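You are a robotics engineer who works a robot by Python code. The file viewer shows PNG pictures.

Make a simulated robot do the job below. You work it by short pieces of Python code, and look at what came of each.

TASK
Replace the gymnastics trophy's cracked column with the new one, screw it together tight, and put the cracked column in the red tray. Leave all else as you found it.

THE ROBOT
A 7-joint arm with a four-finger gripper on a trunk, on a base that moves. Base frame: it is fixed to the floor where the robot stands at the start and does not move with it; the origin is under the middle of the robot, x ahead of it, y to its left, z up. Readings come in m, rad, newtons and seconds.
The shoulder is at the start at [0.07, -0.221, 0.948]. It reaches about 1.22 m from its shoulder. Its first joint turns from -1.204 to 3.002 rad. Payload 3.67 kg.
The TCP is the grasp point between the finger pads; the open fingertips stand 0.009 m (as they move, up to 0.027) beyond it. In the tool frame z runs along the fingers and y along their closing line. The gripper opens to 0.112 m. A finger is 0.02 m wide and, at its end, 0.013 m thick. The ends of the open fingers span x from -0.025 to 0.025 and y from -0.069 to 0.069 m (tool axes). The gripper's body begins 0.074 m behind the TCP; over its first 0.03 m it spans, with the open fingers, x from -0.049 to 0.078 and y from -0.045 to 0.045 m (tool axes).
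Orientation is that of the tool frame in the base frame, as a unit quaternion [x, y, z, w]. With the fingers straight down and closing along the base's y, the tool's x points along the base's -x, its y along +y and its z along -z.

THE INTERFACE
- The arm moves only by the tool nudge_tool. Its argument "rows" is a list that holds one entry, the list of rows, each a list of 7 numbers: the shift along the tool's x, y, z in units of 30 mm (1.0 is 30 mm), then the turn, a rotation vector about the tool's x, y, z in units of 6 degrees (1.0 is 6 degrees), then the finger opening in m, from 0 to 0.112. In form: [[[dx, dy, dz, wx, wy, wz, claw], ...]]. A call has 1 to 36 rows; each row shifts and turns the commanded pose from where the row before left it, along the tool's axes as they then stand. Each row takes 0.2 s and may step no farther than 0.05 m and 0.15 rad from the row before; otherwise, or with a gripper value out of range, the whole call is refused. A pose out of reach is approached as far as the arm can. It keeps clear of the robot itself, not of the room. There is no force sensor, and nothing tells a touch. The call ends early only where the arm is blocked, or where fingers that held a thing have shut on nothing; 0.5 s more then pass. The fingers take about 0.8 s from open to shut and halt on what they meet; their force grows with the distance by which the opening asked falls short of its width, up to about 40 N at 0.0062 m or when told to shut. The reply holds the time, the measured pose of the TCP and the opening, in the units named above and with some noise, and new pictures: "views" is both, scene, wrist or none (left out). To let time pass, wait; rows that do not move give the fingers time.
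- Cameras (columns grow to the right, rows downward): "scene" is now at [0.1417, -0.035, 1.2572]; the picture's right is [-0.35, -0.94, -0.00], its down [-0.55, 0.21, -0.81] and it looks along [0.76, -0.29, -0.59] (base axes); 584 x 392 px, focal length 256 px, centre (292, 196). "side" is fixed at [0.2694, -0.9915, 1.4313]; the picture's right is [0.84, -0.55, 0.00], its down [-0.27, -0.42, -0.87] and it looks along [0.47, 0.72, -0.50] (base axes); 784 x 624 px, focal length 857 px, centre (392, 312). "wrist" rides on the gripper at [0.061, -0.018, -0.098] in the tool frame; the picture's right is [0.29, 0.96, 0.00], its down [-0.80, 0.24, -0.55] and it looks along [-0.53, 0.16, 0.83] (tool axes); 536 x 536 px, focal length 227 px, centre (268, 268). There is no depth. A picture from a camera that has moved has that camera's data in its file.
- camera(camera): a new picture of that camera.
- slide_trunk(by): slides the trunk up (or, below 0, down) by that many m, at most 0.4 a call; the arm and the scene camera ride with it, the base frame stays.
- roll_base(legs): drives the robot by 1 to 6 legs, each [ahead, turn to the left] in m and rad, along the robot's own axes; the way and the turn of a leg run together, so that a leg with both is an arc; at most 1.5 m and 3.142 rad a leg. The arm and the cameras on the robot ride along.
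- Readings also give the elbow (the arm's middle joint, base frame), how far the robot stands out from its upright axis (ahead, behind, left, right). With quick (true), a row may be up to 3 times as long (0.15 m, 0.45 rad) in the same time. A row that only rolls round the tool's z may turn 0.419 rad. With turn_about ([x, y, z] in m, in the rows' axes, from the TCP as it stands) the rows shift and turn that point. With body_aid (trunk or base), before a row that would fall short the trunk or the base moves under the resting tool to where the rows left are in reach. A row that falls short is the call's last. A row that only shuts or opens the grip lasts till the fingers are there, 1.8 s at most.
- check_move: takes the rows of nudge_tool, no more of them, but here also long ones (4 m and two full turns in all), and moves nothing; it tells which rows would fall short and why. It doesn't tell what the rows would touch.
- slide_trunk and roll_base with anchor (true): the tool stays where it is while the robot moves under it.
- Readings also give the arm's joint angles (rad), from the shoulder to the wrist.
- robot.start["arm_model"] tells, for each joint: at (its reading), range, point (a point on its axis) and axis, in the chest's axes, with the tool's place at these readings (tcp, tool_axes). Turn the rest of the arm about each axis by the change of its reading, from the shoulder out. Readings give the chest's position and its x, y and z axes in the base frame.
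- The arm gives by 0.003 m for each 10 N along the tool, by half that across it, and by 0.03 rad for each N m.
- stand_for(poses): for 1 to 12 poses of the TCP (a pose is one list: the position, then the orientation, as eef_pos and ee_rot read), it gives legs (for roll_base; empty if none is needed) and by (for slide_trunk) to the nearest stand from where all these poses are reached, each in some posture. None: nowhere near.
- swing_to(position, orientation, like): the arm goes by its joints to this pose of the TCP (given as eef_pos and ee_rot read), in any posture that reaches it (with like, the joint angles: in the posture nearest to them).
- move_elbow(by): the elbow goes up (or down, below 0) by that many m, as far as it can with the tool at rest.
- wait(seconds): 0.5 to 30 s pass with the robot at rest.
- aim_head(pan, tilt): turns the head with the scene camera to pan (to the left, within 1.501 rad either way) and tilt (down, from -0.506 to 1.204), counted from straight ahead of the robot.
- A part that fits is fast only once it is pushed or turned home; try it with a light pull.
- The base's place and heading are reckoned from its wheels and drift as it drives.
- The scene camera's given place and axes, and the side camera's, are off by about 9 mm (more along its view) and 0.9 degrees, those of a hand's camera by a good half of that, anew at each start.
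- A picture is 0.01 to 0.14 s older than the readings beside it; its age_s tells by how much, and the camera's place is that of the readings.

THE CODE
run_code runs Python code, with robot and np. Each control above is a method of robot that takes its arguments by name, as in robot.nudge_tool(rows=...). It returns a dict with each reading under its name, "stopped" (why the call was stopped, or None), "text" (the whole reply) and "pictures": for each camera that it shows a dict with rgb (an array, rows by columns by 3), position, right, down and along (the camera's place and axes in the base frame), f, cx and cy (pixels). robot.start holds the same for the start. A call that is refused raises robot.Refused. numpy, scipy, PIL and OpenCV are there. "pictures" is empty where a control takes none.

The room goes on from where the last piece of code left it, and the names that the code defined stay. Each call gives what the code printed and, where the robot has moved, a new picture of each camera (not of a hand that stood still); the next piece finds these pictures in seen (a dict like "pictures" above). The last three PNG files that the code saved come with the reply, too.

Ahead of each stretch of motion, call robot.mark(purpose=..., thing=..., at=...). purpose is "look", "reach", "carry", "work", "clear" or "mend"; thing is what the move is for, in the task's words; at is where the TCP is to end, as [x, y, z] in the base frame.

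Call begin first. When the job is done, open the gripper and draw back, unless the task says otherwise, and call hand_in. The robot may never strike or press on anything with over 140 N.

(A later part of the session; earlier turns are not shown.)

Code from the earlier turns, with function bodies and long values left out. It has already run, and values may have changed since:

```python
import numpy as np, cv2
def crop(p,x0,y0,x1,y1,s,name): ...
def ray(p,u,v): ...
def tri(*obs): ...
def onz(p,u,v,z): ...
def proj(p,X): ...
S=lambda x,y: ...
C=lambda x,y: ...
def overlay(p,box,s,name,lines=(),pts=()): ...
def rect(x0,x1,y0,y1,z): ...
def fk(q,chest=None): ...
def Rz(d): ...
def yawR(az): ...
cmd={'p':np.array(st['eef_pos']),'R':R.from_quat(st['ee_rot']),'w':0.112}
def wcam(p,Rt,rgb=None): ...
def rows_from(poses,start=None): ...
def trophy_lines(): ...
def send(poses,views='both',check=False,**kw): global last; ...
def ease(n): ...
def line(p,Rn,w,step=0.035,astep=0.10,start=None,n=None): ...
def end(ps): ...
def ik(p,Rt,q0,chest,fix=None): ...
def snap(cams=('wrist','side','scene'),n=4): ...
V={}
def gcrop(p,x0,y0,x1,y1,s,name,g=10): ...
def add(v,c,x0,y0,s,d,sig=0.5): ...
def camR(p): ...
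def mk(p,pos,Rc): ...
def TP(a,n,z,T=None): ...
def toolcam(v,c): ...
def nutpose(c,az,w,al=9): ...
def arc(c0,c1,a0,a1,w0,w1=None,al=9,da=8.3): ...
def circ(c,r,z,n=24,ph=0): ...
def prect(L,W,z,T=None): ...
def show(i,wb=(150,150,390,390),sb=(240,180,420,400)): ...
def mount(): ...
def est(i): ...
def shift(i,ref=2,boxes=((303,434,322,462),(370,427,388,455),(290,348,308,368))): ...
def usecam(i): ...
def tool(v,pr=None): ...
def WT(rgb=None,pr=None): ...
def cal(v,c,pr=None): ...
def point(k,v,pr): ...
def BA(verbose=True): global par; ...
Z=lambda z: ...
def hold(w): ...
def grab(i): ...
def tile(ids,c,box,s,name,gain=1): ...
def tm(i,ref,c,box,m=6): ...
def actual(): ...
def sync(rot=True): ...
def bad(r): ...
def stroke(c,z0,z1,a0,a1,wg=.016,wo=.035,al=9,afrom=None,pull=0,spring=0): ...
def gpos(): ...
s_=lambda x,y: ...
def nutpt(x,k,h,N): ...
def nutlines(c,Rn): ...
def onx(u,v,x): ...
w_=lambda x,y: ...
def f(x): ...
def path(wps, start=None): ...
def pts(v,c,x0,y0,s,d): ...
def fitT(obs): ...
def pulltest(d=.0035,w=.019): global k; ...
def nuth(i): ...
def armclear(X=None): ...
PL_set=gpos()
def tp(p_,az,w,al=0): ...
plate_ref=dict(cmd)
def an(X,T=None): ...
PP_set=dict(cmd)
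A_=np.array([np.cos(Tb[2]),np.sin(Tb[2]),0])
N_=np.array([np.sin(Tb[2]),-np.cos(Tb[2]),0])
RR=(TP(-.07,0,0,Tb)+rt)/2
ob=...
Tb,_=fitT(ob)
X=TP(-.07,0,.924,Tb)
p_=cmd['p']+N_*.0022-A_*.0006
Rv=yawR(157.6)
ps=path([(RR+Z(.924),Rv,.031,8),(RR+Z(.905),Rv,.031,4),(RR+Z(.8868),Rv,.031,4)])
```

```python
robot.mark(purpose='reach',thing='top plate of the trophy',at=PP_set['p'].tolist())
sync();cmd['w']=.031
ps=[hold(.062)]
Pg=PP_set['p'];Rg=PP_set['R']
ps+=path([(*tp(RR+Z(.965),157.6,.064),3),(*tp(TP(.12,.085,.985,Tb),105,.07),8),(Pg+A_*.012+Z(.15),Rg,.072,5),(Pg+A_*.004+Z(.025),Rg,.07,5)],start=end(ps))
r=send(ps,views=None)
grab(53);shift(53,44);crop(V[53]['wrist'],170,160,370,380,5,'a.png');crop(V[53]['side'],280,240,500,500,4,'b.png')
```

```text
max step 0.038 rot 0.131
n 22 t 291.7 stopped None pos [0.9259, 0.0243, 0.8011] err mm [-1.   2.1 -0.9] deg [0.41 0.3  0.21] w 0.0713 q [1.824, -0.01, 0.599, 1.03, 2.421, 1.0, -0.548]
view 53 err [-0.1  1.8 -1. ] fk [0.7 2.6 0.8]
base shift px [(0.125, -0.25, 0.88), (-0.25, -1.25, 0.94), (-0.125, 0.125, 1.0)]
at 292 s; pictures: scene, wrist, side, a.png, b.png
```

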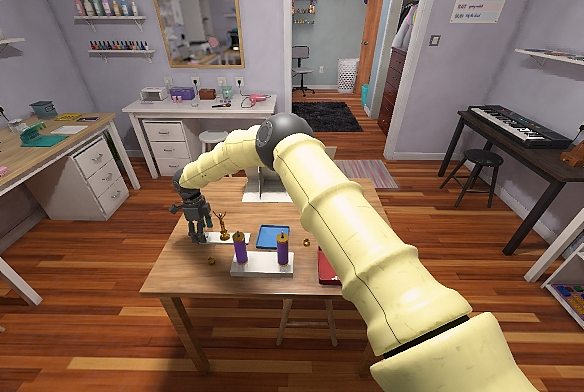

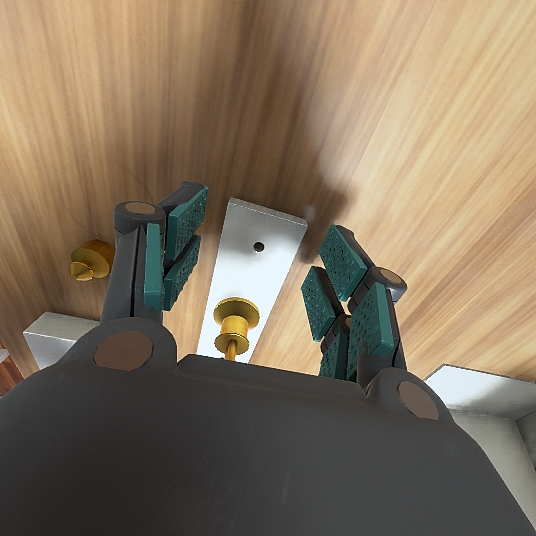

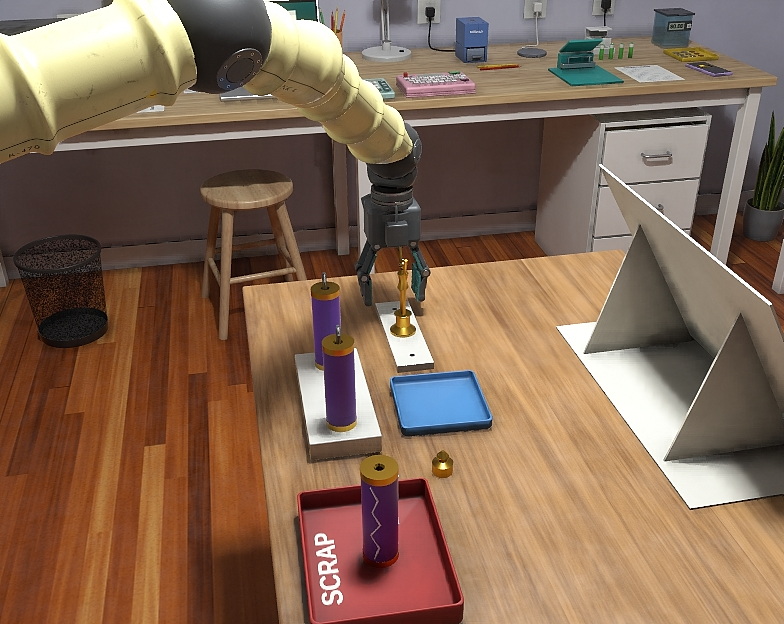

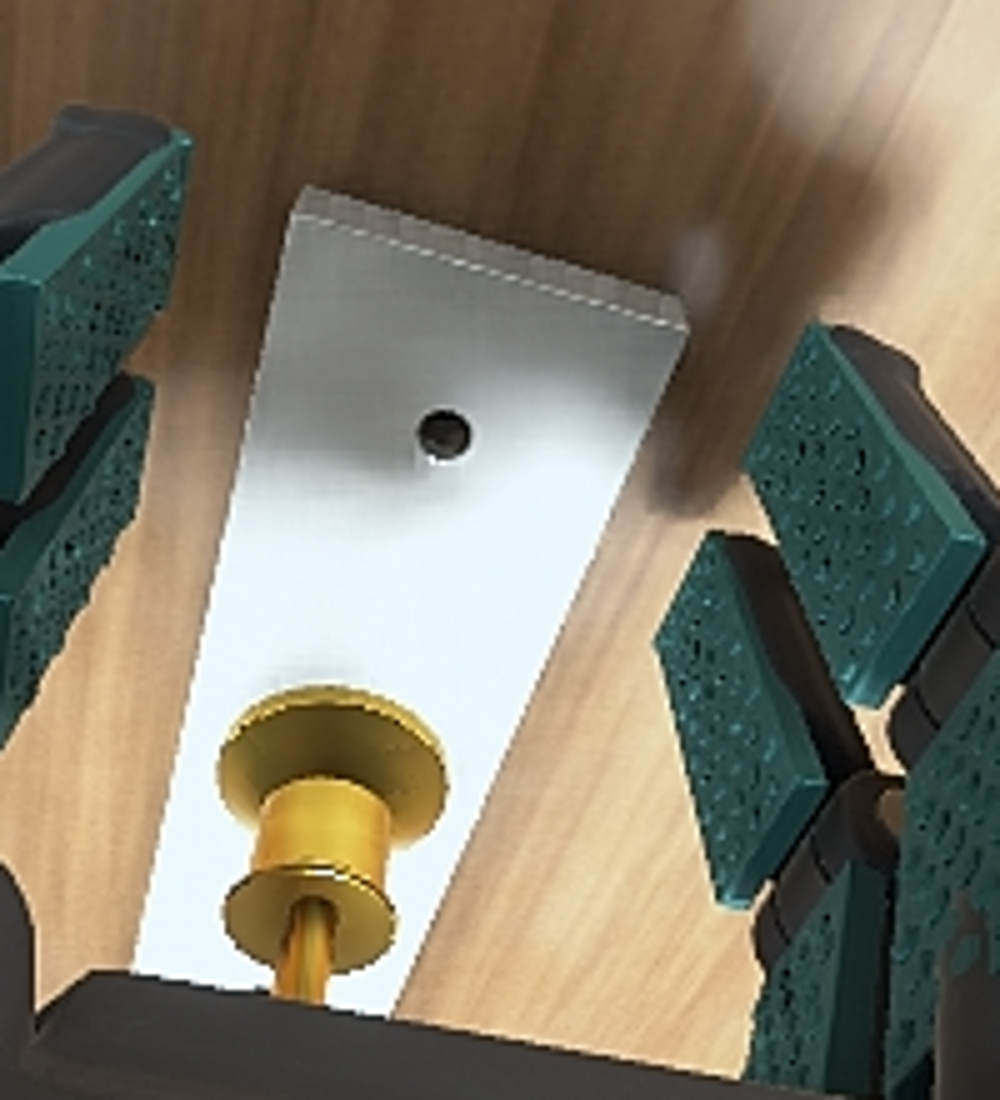

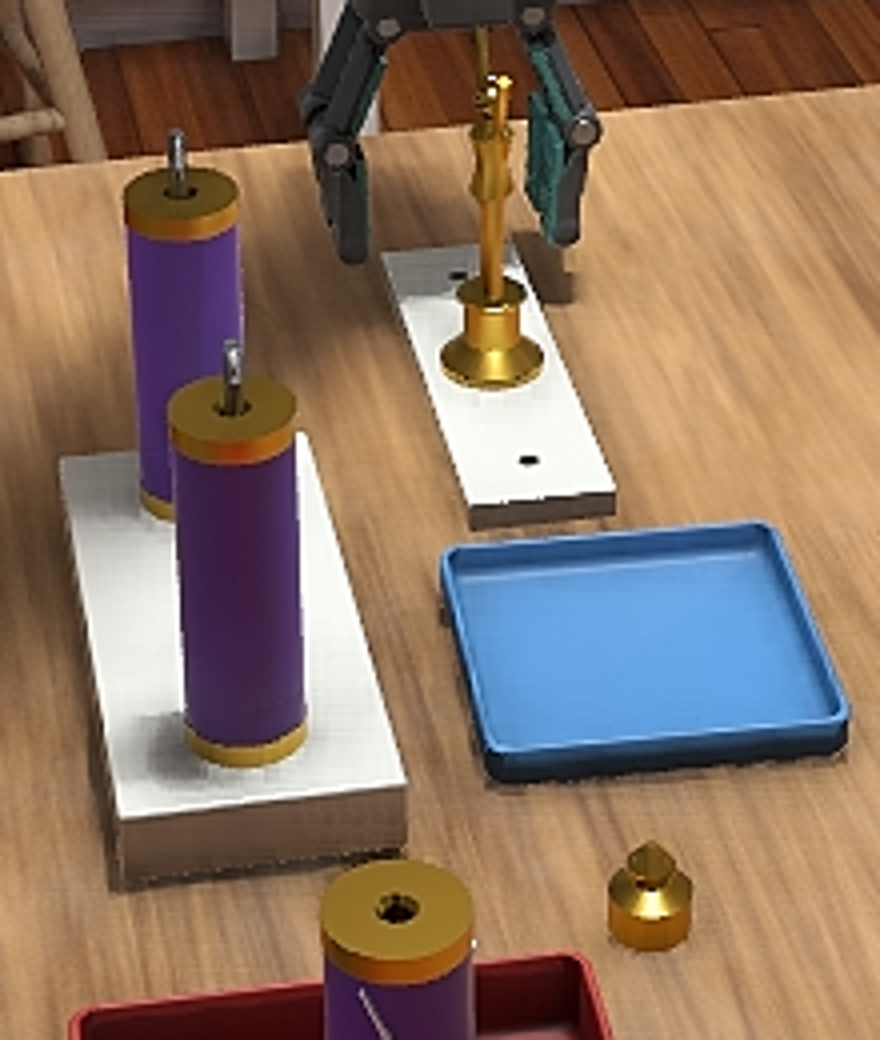

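```python
h53=onz(cal(53,'wrist'),170+445/5,160+435/5,.7612);h43=onz(cal(43,'wrist'),140+470/4,80+720/4,.7612);print(h53,h43,tool(43)[0],Pg)
cmd['p'],cmd['R']=tool(53);cmd['w']=.07
tgt=tool(43)[0]+(h53-h43);tgt[2]=Pg[2]-.0008
r=send(line(tgt,Rg,.066,step=.007)+[(tgt,Rg,.044)],views=None)
grab(54);crop(V[54]['wrist'],140,80,400,380,4,'a.png');print('ped',tm(54,41,'wrist',(205,312,262,355)),'hole',tm(54,43,'wrist',(247,250,268,270)),'end',tm(54,43,'wrist',(228,200,310,240)))
```

```text
[0.9231 0.0124 0.7612] [0.9221 0.0111 0.7612] [0.92505561 0.01815726 0.77677903] [0.92536984 0.01853704 0.77702952]
n 5 t 293.3 stopped None pos [0.9246, 0.019, 0.7774] err mm [-1.5 -0.5  1.2] deg [-0.23  0.01 -0.29] w 0.0543 q [1.799, -0.019, 0.574, 1.023, 2.421, 0.974, -0.541]
view 54 err [-0.5 -0.3  1.3] fk [-1.4  0.8  1.8]
ped (0.5, -0.9, 0.92) hole (-0.2, -0.1, 0.99) end (-5.3, -1.0, 0.98)
at 293 s; pictures: scene, wrist, side, a.png
```

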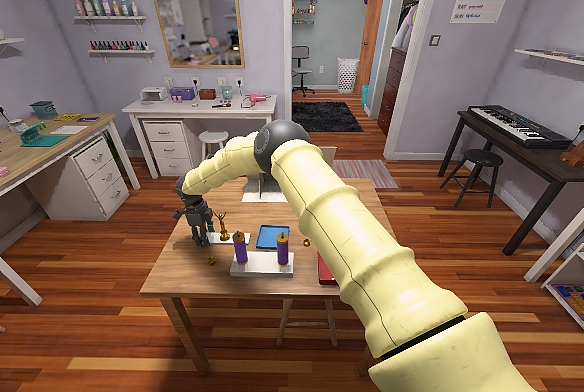

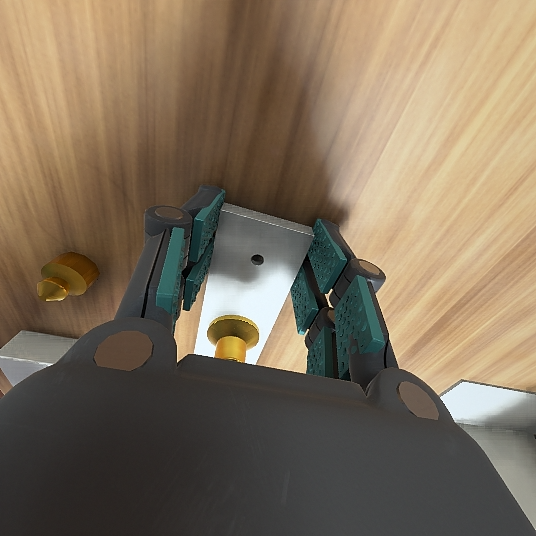

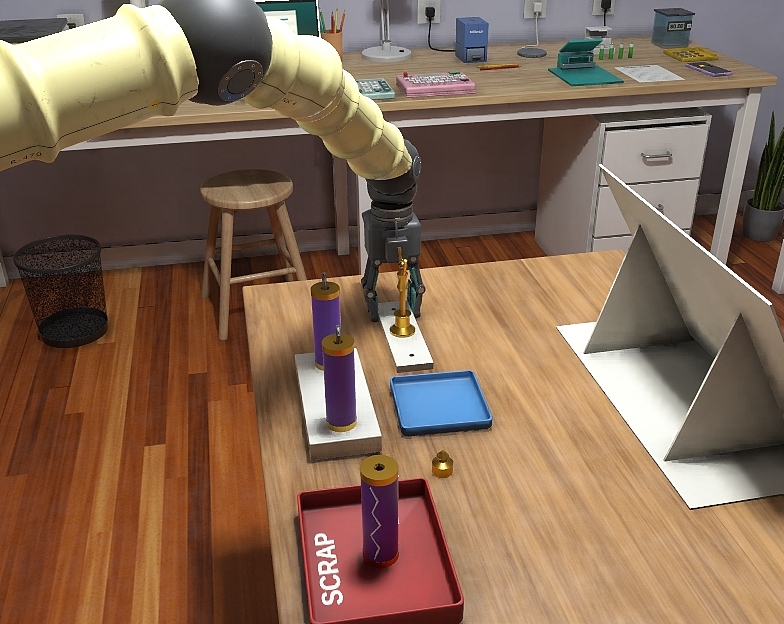

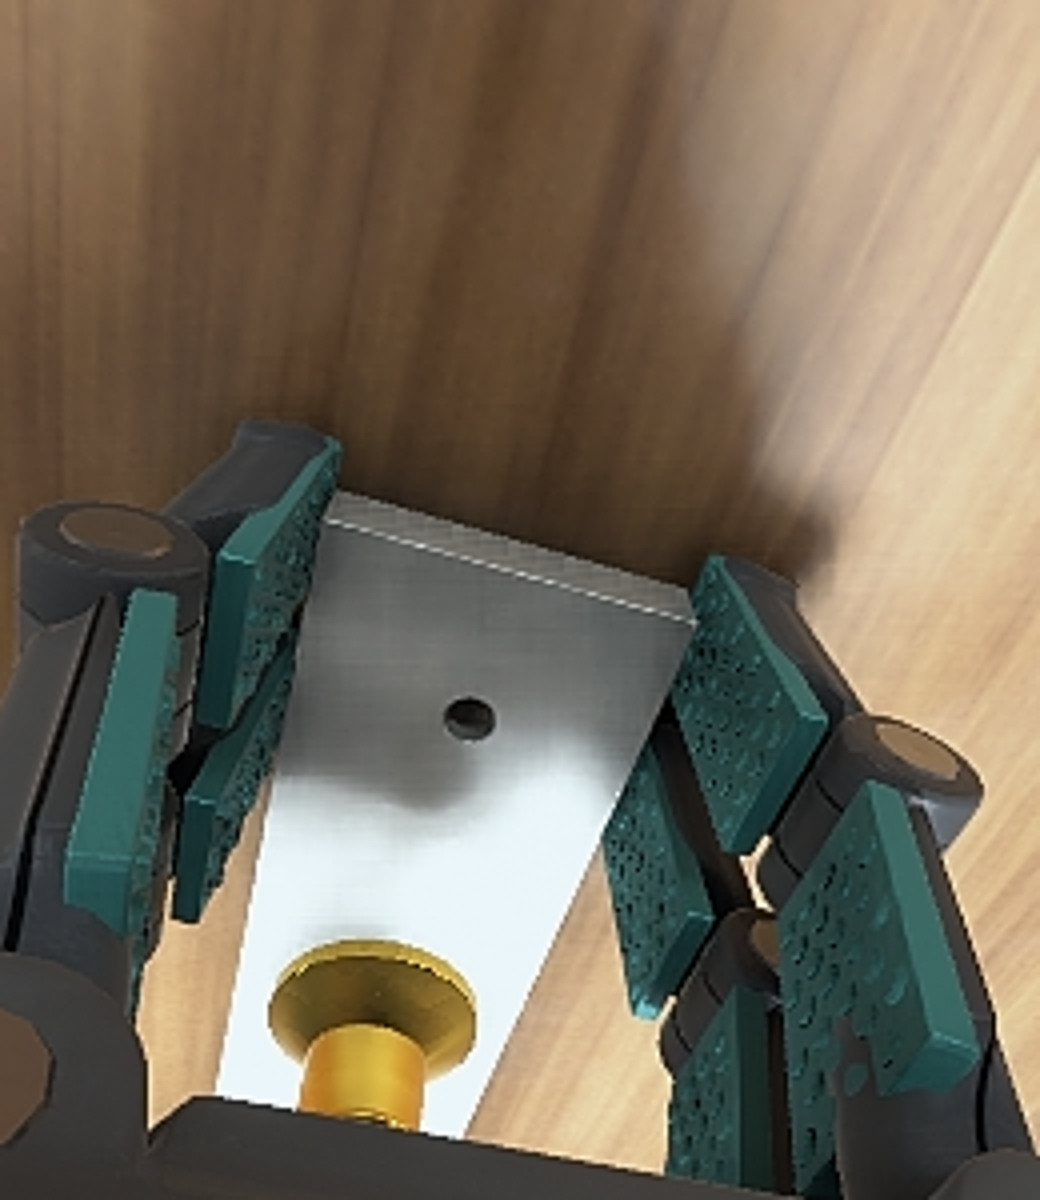

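```python
tgt=TP(.0762,0,.9234,Tb);Rp=tp(tgt,67.62,0,1.5)[1];print(tgt,plate_ref['p'],V[42]['p'],an(V[41]['p']),an(V[42]['p']))
robot.mark(purpose='carry',thing='top plate onto the rods',at=tgt.tolist())
sync();cmd['w']=.044;p_=cmd['p']
ps=path([(p_+Z(.02),Rp,.044,3),(p_+Z(.165),Rp,.044,6),(tgt+Z(.042)+(p_-tgt)*[.05,.05,0],Rp,.044,8),(tgt+Z(.0255),Rp,.044,4)])
r=send(ps+[ps[-1]],views=None)
grab(55);shift(55,53);crop(V[55]['wrist'],190,110,350,370,4,'a.png');crop(V[55]['side'],290,230,380,360,9,'b.png');print('ped',tm(55,41,'wrist',(205,312,262,355)),'hole',tm(55,43,'wrist',(247,250,268,270)))
```

```text
[ 0.74775729 -0.08575295  0.9234    ] [ 0.74715364 -0.08604139  0.92334379] [ 0.74718841 -0.08684151  0.93417484] [ 0.0758 -0.0007] [ 0.075  -0.0001]
max step 0.035 rot 0.003
n 22 t 298.0 stopped None pos [0.7483, -0.0864, 0.9476] err mm [ 0.5 -0.6 -1.3] deg [-0.04  0.13  0.11] w 0.0541 q [2.295, 0.229, 0.513, 1.759, 2.367, 0.838, -0.386]
view 55 err [ 1.5 -1.3 -1.3] fk [ 0.8 -1.5 -1.2]
base shift px [(-0.125, 0.0, 0.99), (0.0, 0.0, 1.0), (0.0, -0.125, 1.0)]
ped (0.2, -0.7, 0.97) hole (-0.3, 0.6, 0.76)
at 298 s; pictures: scene, wrist, side, a.png, b.png
```

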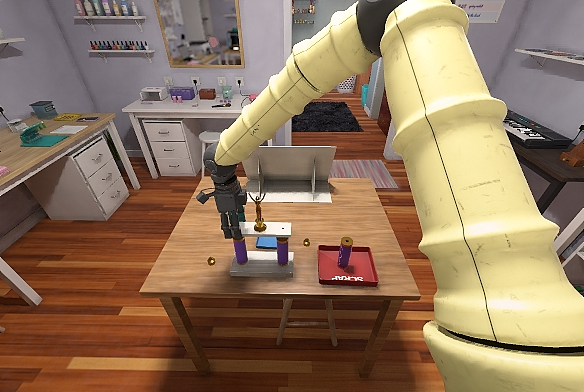

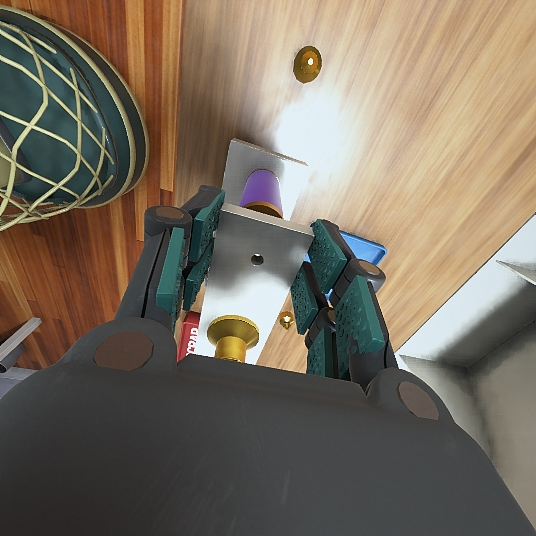

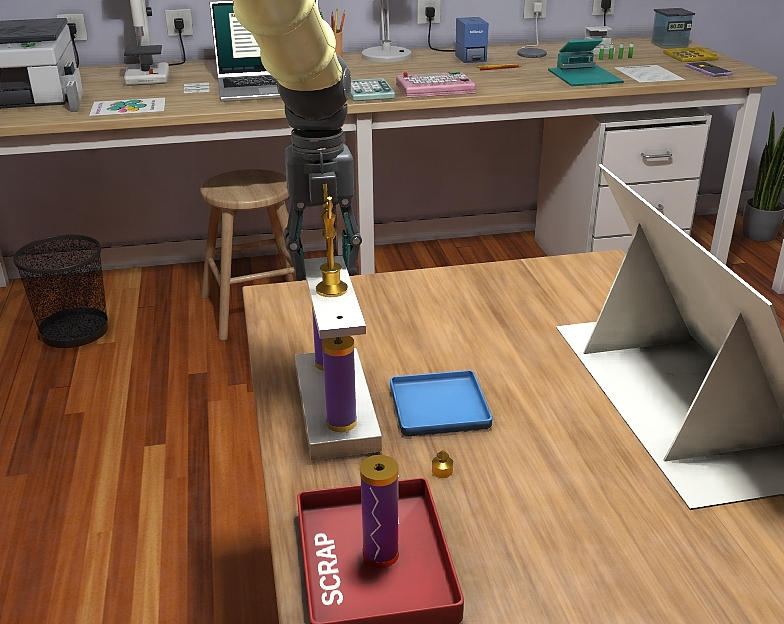

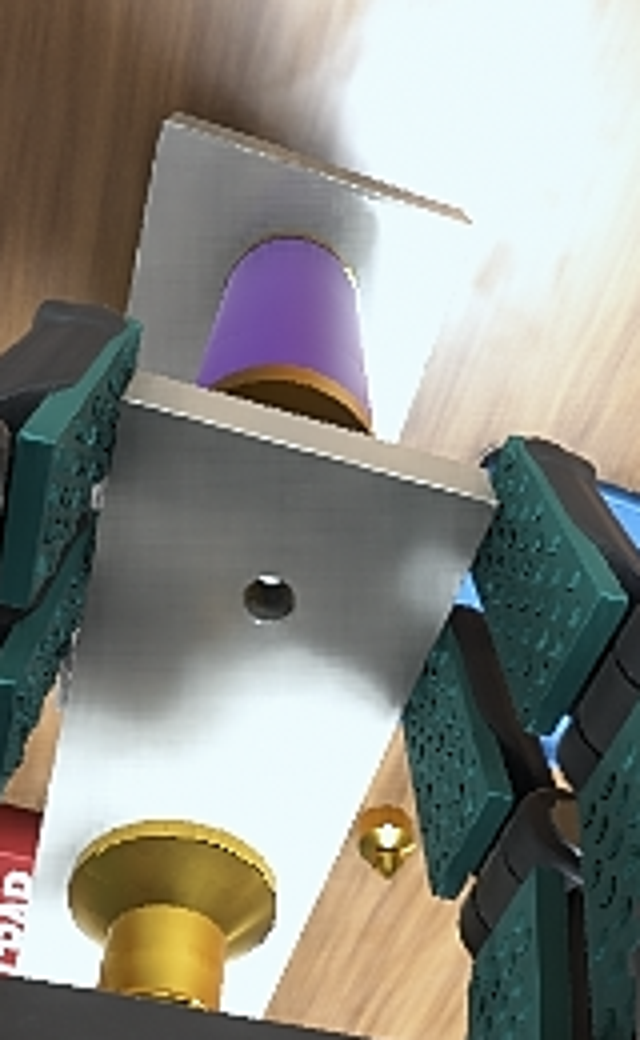

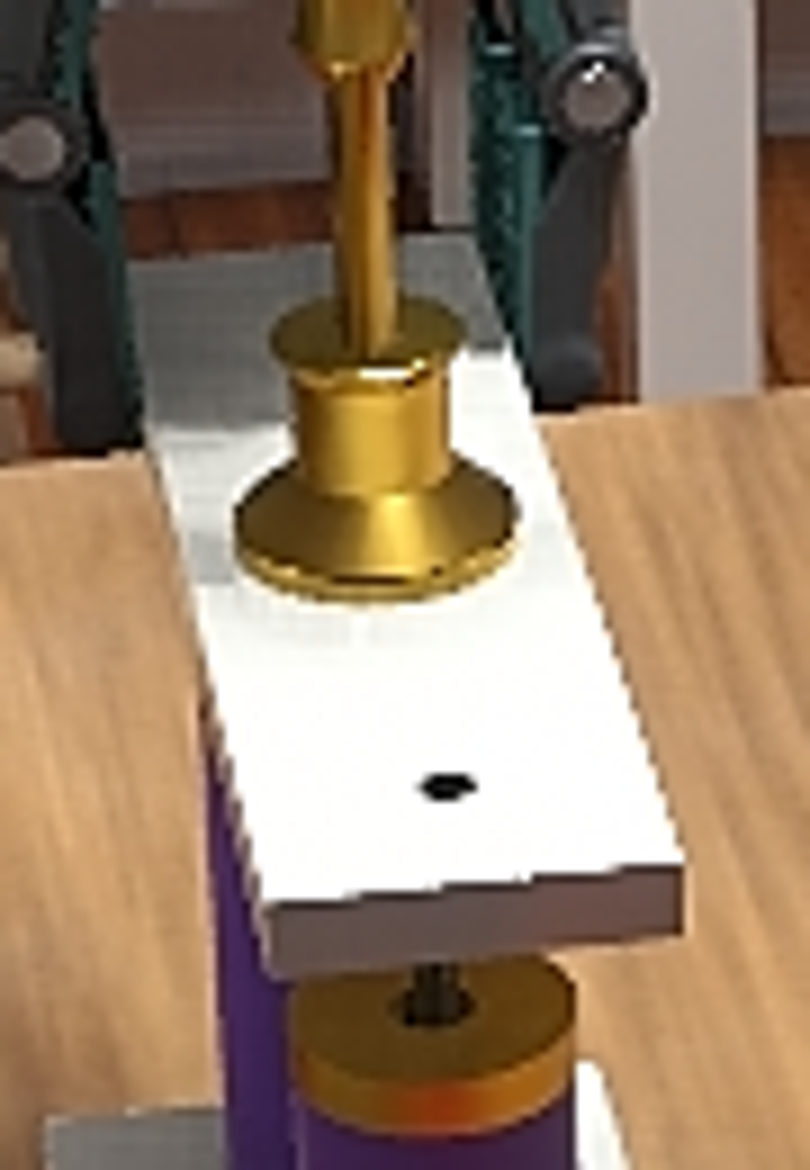

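```python
def holes(i):
    Sd=cal(i,'side');dz=V[i]['p'][2]-V[42]['p'][2];out=[]
    for nm,box,X in[('right end',(316,334,366,350),TP(-.095,0,.913,Tb)),('ped',(313,278,348,308),TP(0,0,.935,Tb)),('knuckles',(284,244,364,266),TP(.05,0,.955,Tb))]:
        m=tm(i,42,'side',box,16);pv=proj(Sd,X+Z(dz))-proj(Sd,X);J=np.array([proj(Sd,X+A_*.001)-proj(Sd,X),proj(Sd,X+N_*.001)-proj(Sd,X)]).T
        print(nm,m,'resid px',(np.array(m[:2])-pv).round(2),'J',J.round(2).tolist())
holes(55)
ob=pts(55,'wrist',190,110,4,{('bt',1,-1):(165,120),('bt',1,1):(474,222)})
ob+=pts(42,'wrist',140,80,4,{('bt',1,-1):(365,253),('bt',1,1):(688,358),('rod',1):(474,717)})
ob+=pts(41,'wrist',140,80,4,{('bt',1,-1):(355,257),('bt',1,1):(695,364),('rod',1):(469,756)})
ob+=pts(40,'wrist',140,80,4,{('bt',1,-1):(363,296),('bt',1,1):(654,391),('bt',-1,-1):(257,836),('rod',1):(454,707)})
ob+=pts(40,'side',280,190,4,{('bt',1,-1):(59,659),('bt',-1,-1):(118,1015),('bt',-1,1):(405,984),('rod',-1):(232,545),('rod',1):(178,333)})
T2,_=fitT(ob)
for v,u in[(41,(257.5,260)),(42,(257.5,260)),(55,(257.3,259.5))]:
    t,Rt=tool(v);print(v,'left hole',an(onz(cal(v,'wrist'),*u,t[2]-.0153),T2),t.round(4))
print((proj(cal(55,'wrist'),TP(.07,0,.9186,T2))-[190,110])*4)
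crop(V[55]['wrist'],243,245,273,275,25,'a.png')
```

```text
right end (2.0, -10.1, 0.94) resid px [ 2.41 -0.22] J [[-0.12, 0.85], [-0.44, -0.09]]
ped (1.6, -9.5, 0.93) resid px [2.05 0.07] J [[-0.1, 0.8], [-0.37, -0.07]]
knuckles (1.0, -10.6, 0.76) resid px [ 1.47 -1.13] J [[-0.09, 0.78], [-0.33, -0.07]]
rms 0.68 base [ 0.7183 -0.1566] 67.84 plate [ 0.7183 -0.1566] 67.84 rod 0.9195
rods [ 0.6919 -0.2214  0.    ] [ 0.7448 -0.0918  0.    ]
40 [-0.2  0.2 -0.3  0.1 -1.  -1.1]
41 [ 0.2 -0.2  0.4 -0.1 -0.9 -0.9]
42 [-0.1  0.9 -0.   0.3 -0.6 -0.4]
55 [-0.2 -0.1  0.4 -0.1  0.2 -0.4]
41 left hole [0.0686 0.0001] [ 0.7472 -0.0861  0.9234]
42 left hole [ 0.0688 -0.0002] [ 0.7471 -0.0859  0.9342]
55 left hole [0.0687 0.0019] [ 0.749  -0.0871  0.948 ]
[264.28801306 540.95931164]
at 298 s; pictures: a.png
```

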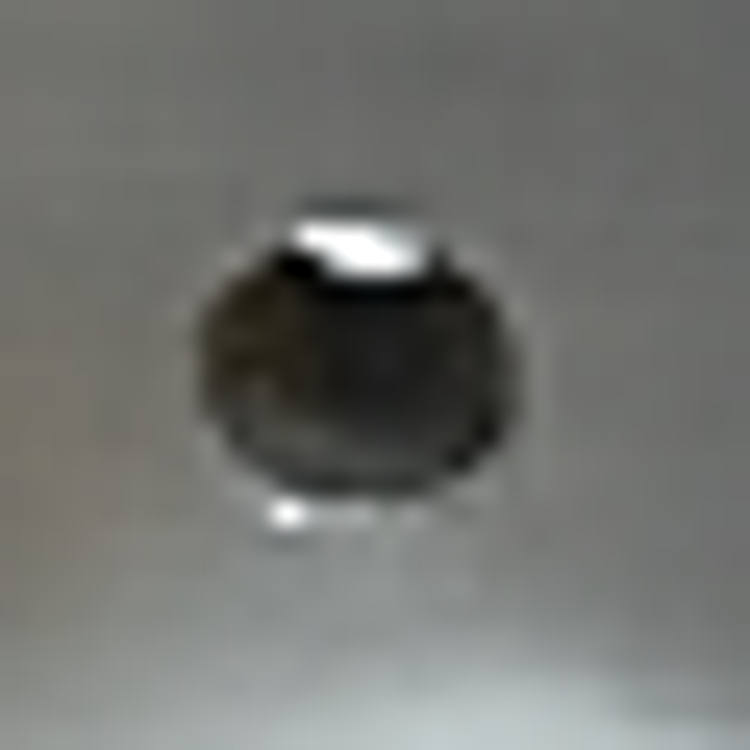

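```python
cmd['p'],cmd['R']=tool(55);p_=cmd['p']-N_*.0021+A_*.0009-Z(.0015);R_=Rz(-.15)*cmd['R']
r=send([(p_,R_,.044)]*3,views=None)
grab(56);holes(56);crop(V[56]['wrist'],190,110,350,370,4,'a.png');crop(V[56]['side'],290,230,380,360,9,'b.png');print(tm(56,55,'wrist',(225,135,290,200)))
```

```text
n 3 t 298.9 stopped None pos [0.7475, -0.0855, 0.9451] err mm [ 0.1  0.  -1.4] deg [ 0.42 -0.3   0.09] w 0.0541 q [2.293, 0.23, 0.515, 1.766, 2.365, 0.826, -0.38]
view 56 err [-0.   0.1 -1.3] fk [-1.1  1.4 -1.6]
right end (0.4, -7.9, 0.96) resid px [0.74 0.26] J [[-0.12, 0.85], [-0.44, -0.09]]
ped (-0.3, -7.6, 0.95) resid px [0.07 0.3 ] J [[-0.1, 0.8], [-0.37, -0.07]]
knuckles (-0.6, -8.9, 0.8) resid px [-0.21 -1.08] J [[-0.09, 0.78], [-0.33, -0.07]]
(1.2, 3.1, 0.98)
at 299 s; pictures: scene, wrist, side, a.png, b.png
```

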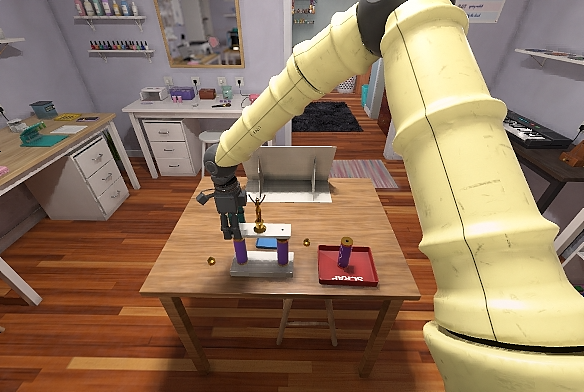

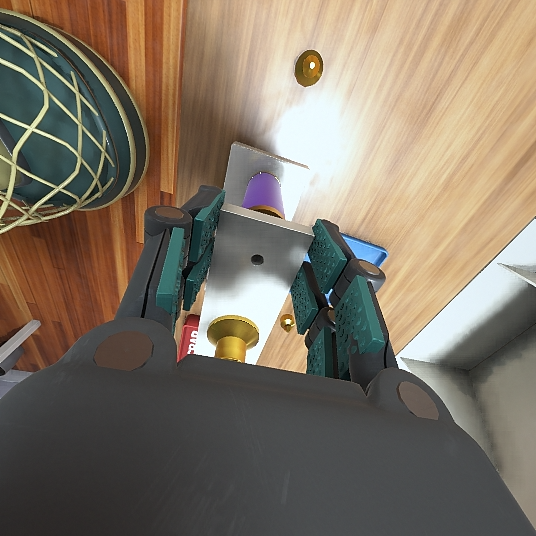

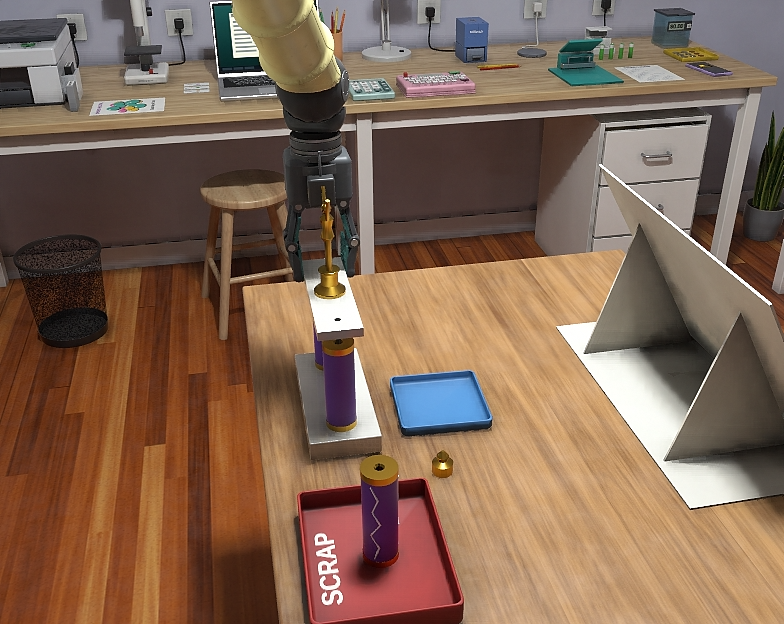

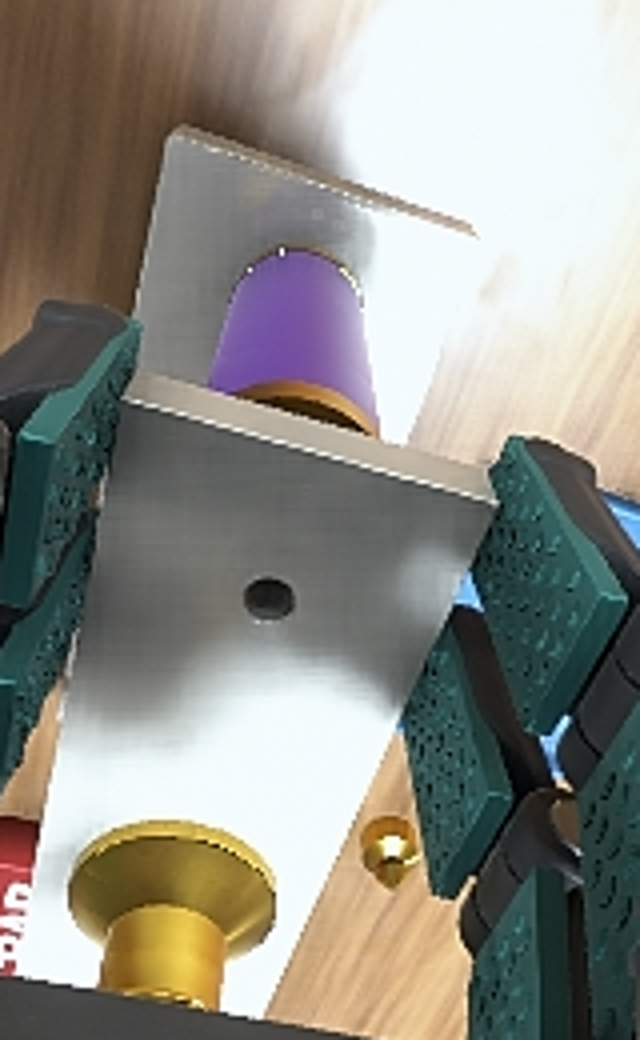

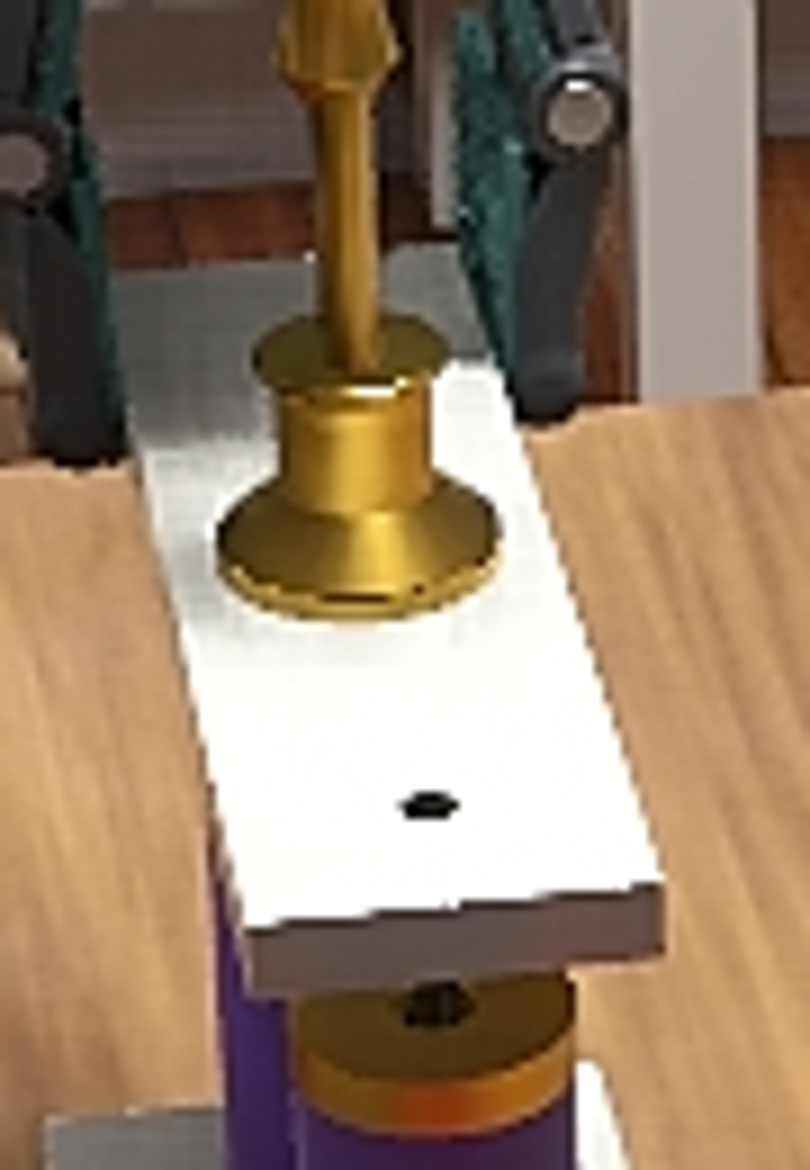

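```python
sync();p_=cmd['p'];R_=cmd['R']
r=send([(p_+Z(z),R_,.044) for z in(-.001,-.003,-.005,-.007,-.007)],views=None)
grab(57);holes(57);a=tm(57,56,'side',(316,324,366,340),10);b=tm(57,56,'wrist',(205,312,262,355));print(a,b)
if a[1]>3.8 and abs(b[1])<.5:
    sync();p_=cmd['p'].copy();p2=p_.copy();p2[2]=.9224
    ps=line(p2,cmd['R'],.044,step=.003)
    r=send(ps+[ps[-1]],views=None);grab(58);holes(58);i=58
else: i=57
shift(i,53);crop(V[i]['wrist'],190,110,350,370,4,'a.png');crop(V[i]['side'],290,240,380,370,9,'b.png')
```

```text
n 5 t 300.0 stopped None pos [0.7474, -0.086, 0.937] err mm [ 0.4 -1.  -1.1] deg [ 0.06 -0.04 -0.05] w 0.0541 q [2.283, 0.229, 0.511, 1.765, 2.358, 0.817, -0.377]
view 57 err [ 0.4 -0.7 -0.8] fk [-0.1 -0.9 -0.8]
right end (0.8, -2.0, 0.97) resid px [0.9  0.34] J [[-0.12, 0.85], [-0.44, -0.09]]
ped (0.5, -2.0, 0.97) resid px [0.61 0.27] J [[-0.1, 0.8], [-0.37, -0.07]]
knuckles (0.1, -3.1, 0.87) resid px [ 0.21 -0.85] J [[-0.09, 0.78], [-0.33, -0.07]]
(0.6, 5.8, 0.98) (0.0, 0.0, 1.0)
n 6 t 301.3 stopped None pos [0.7473, -0.085, 0.9244] err mm [0.1 0.8 2. ] deg [-0.3   0.19 -0.02] w 0.0541 q [2.267, 0.22, 0.506, 1.763, 2.347, 0.805, -0.368]
view 58 err [0.7 0.1 2.1] fk [-0.7  1.   2.5]
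right end (0.6, 6.7, 0.91) resid px [ 0.31 -0.37] J [[-0.12, 0.85], [-0.44, -0.09]]
ped (0.8, 6.7, 0.95) resid px [ 0.48 -0.15] J [[-0.1, 0.8], [-0.37, -0.07]]
knuckles (0.4, 5.2, 0.83) resid px [ 0.06 -1.58] J [[-0.09, 0.78], [-0.33, -0.07]]
base shift px [(-0.125, -0.125, 0.99), (0.0, 0.0, 1.0), (0.0, -0.125, 1.0)]
at 301 s; pictures: scene, wrist, side, a.png, b.png
```

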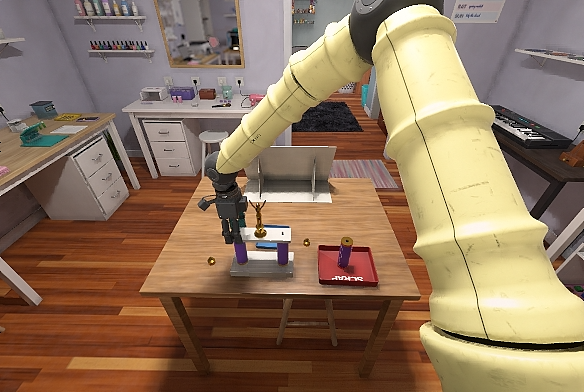

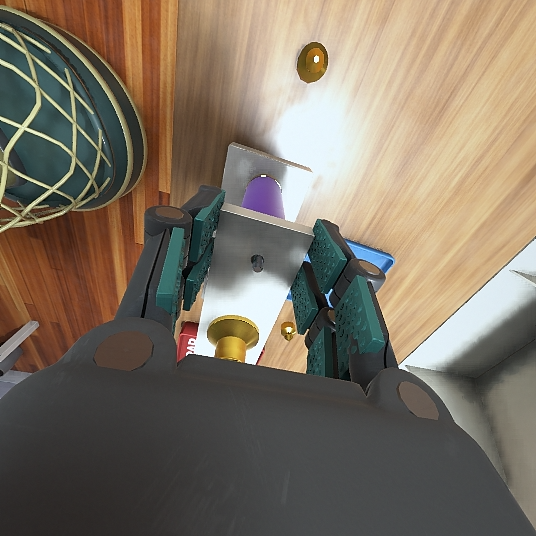

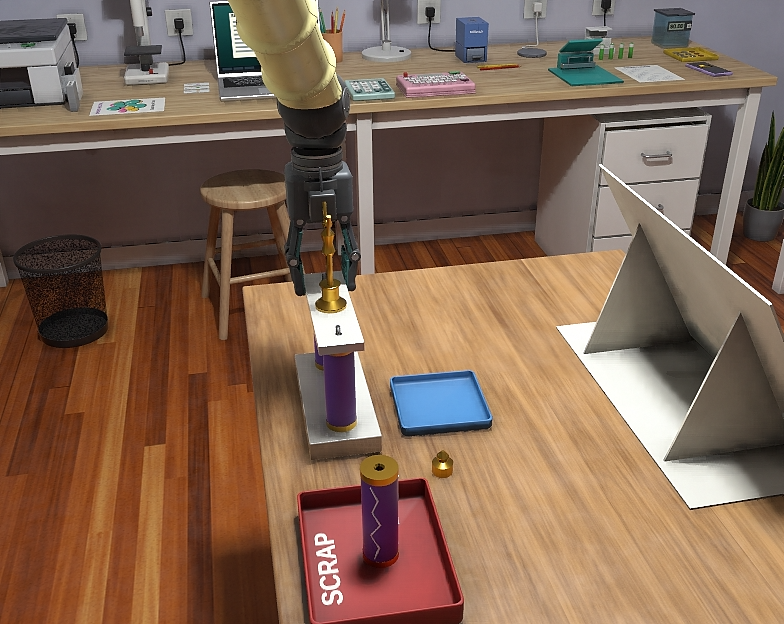

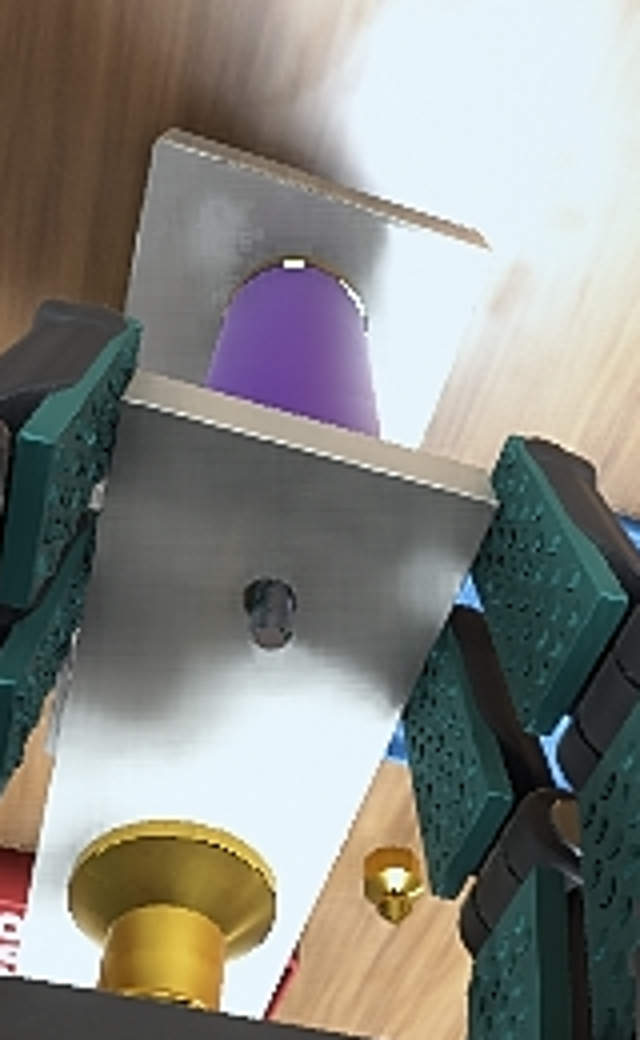

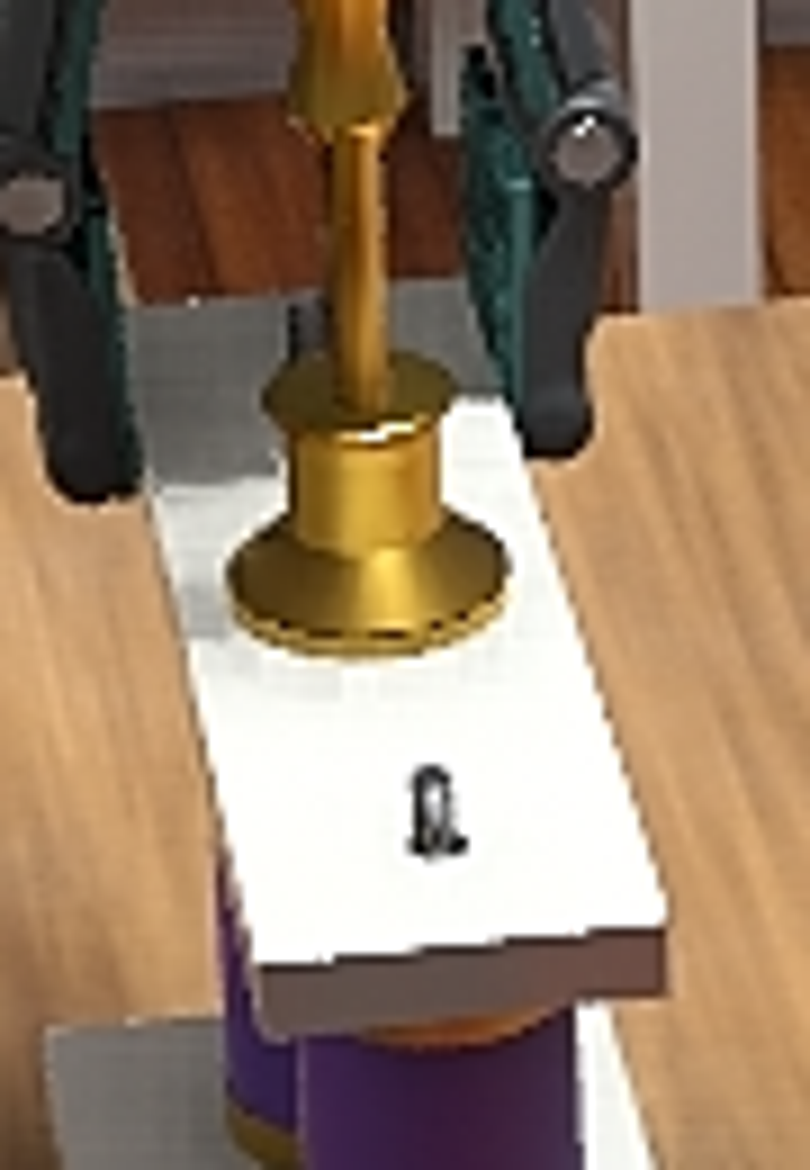

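```python
PLg=np.array([PL_set[0],PL_set[1],.7598])
robot.mark(purpose='reach',thing='left nut on the table',at=nutpose(PLg,143,0)[0].tolist())
sync();cmd['w']=.044
ps=[hold(.072)]
ps+=path([(cmd['p']+A_*.03+Z(.012),cmd['R'],.072,2),(*tp(TP(.17,.005,.915,Tb),92,.06,4),4),(*nutpose(PLg+Z(.05),143,.042),7),(*nutpose(PLg+Z(.024),143,.04),2)],start=end(ps))
r=send(ps,views=None);armclear()
grab(59);shift(59,53);crop(V[59]['wrist'],200,160,340,300,7,'a.png');crop(V[59]['side'],290,190,400,470,4,'b.png');print(tm(59,40,'side',(314,340,366,356)),tm(59,40,'side',(313,285,348,315)))
```

```text
max step 0.02 rot 0.128
n 16 t 305.5 stopped None pos [0.7948, 0.0133, 0.8055] err mm [-0.7  1.  -0.3] deg [-0.1  -0.28 -0.08] w 0.0388 q [1.991, 0.094, 0.641, 1.583, 1.953, 0.803, -1.319]
forearm axis to figure 0.134 elbow [ 0.56 -0.25  1.35]
view 59 err [-0.7  0.3  0.1] fk [-0.4  1.4 -0.6]
base shift px [(-0.125, 0.0, 0.99), (0.0, 0.0, 1.0), (0.0, -0.125, 0.98)]
(0.2, -0.1, 0.96) (-0.1, 0.0, 0.98)
at 306 s; pictures: scene, wrist, side, a.png, b.png
```

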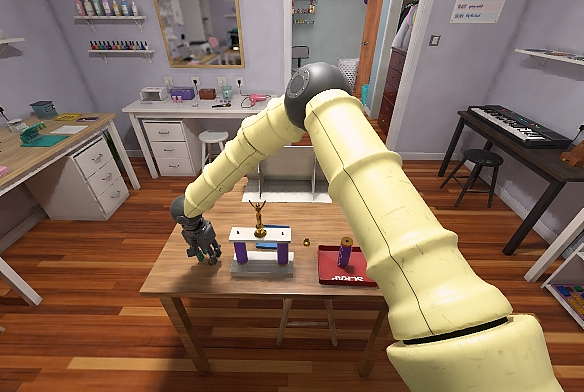

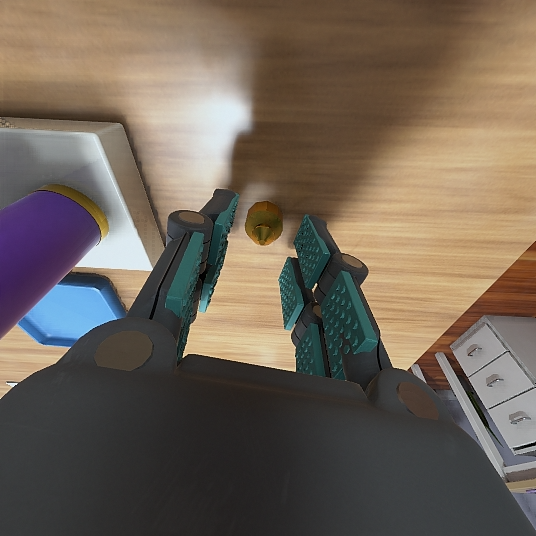

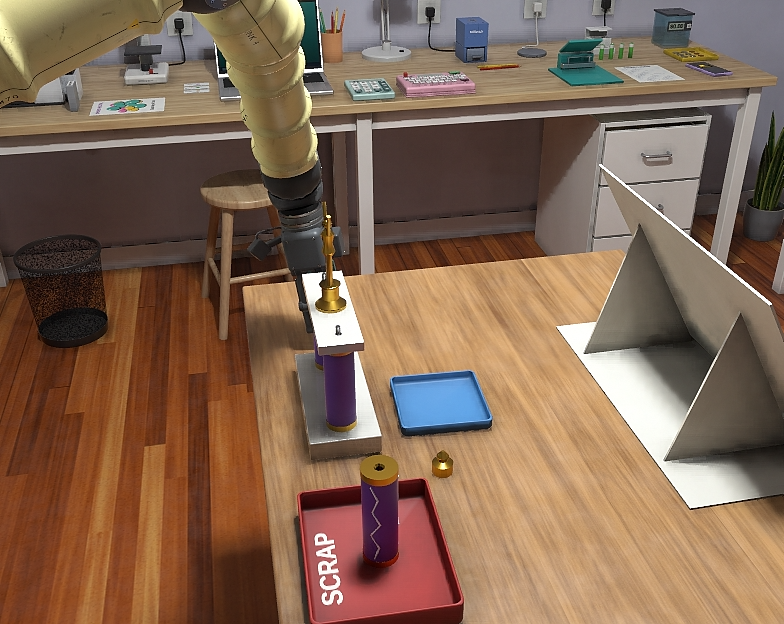

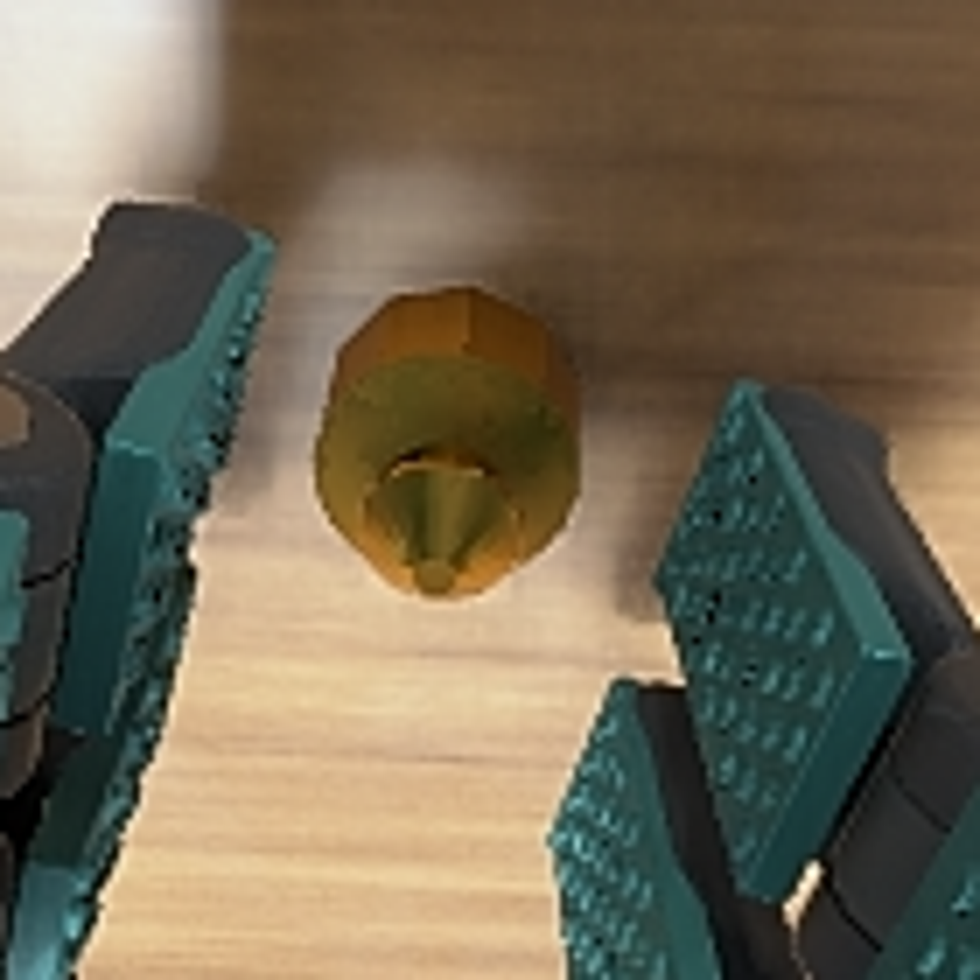

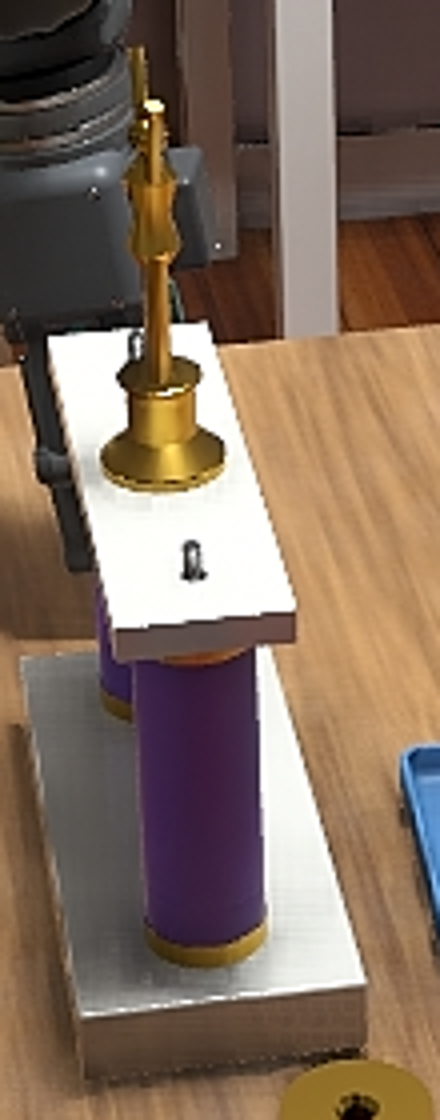

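```python
Wc=cal(59,'wrist');c1=onz(Wc,200+448/7,160+479/7,.7635);c2=onz(Wc,200+433/7,160+575/7,.7828);print(c1,c2)
PLg=np.array([*(c1[:2]+c2[:2])/2,.7583])
cmd['p'],cmd['R']=tool(59);cmd['w']=.039
g=nutpose(PLg,143,.034)
r=send(line(*g,step=.006)+[g,(g[0],g[1],.019)],views=None);armclear()
grab(60);print(gpos());crop(V[60]['wrist'],190,170,340,320,6,'a.png');print(tm(60,39,'wrist',(246,244,274,276),8),tm(60,39,'wrist',(246,216,280,240),8))
```

```text
[0.7992 0.0106 0.7635] [0.7968 0.0113 0.7828]
n 7 t 307.4 stopped None pos [0.7949, 0.0127, 0.7816] err mm [-0.3 -0.3  1.3] deg [-0.14 -0.03 -0.1 ] w 0.0242 q [1.957, 0.084, 0.63, 1.566, 1.932, 0.784, -1.307]
forearm axis to figure 0.122 elbow [ 0.56 -0.24  1.34]
view 60 err [0.1 0.1 1.2] fk [-0.   0.9  0.5]
[0.79809665 0.01124572 0.75926389]
(0.1, -3.7, 0.9) (-0.2, -0.1, 0.77)
at 307 s; pictures: scene, wrist, side, a.png
```

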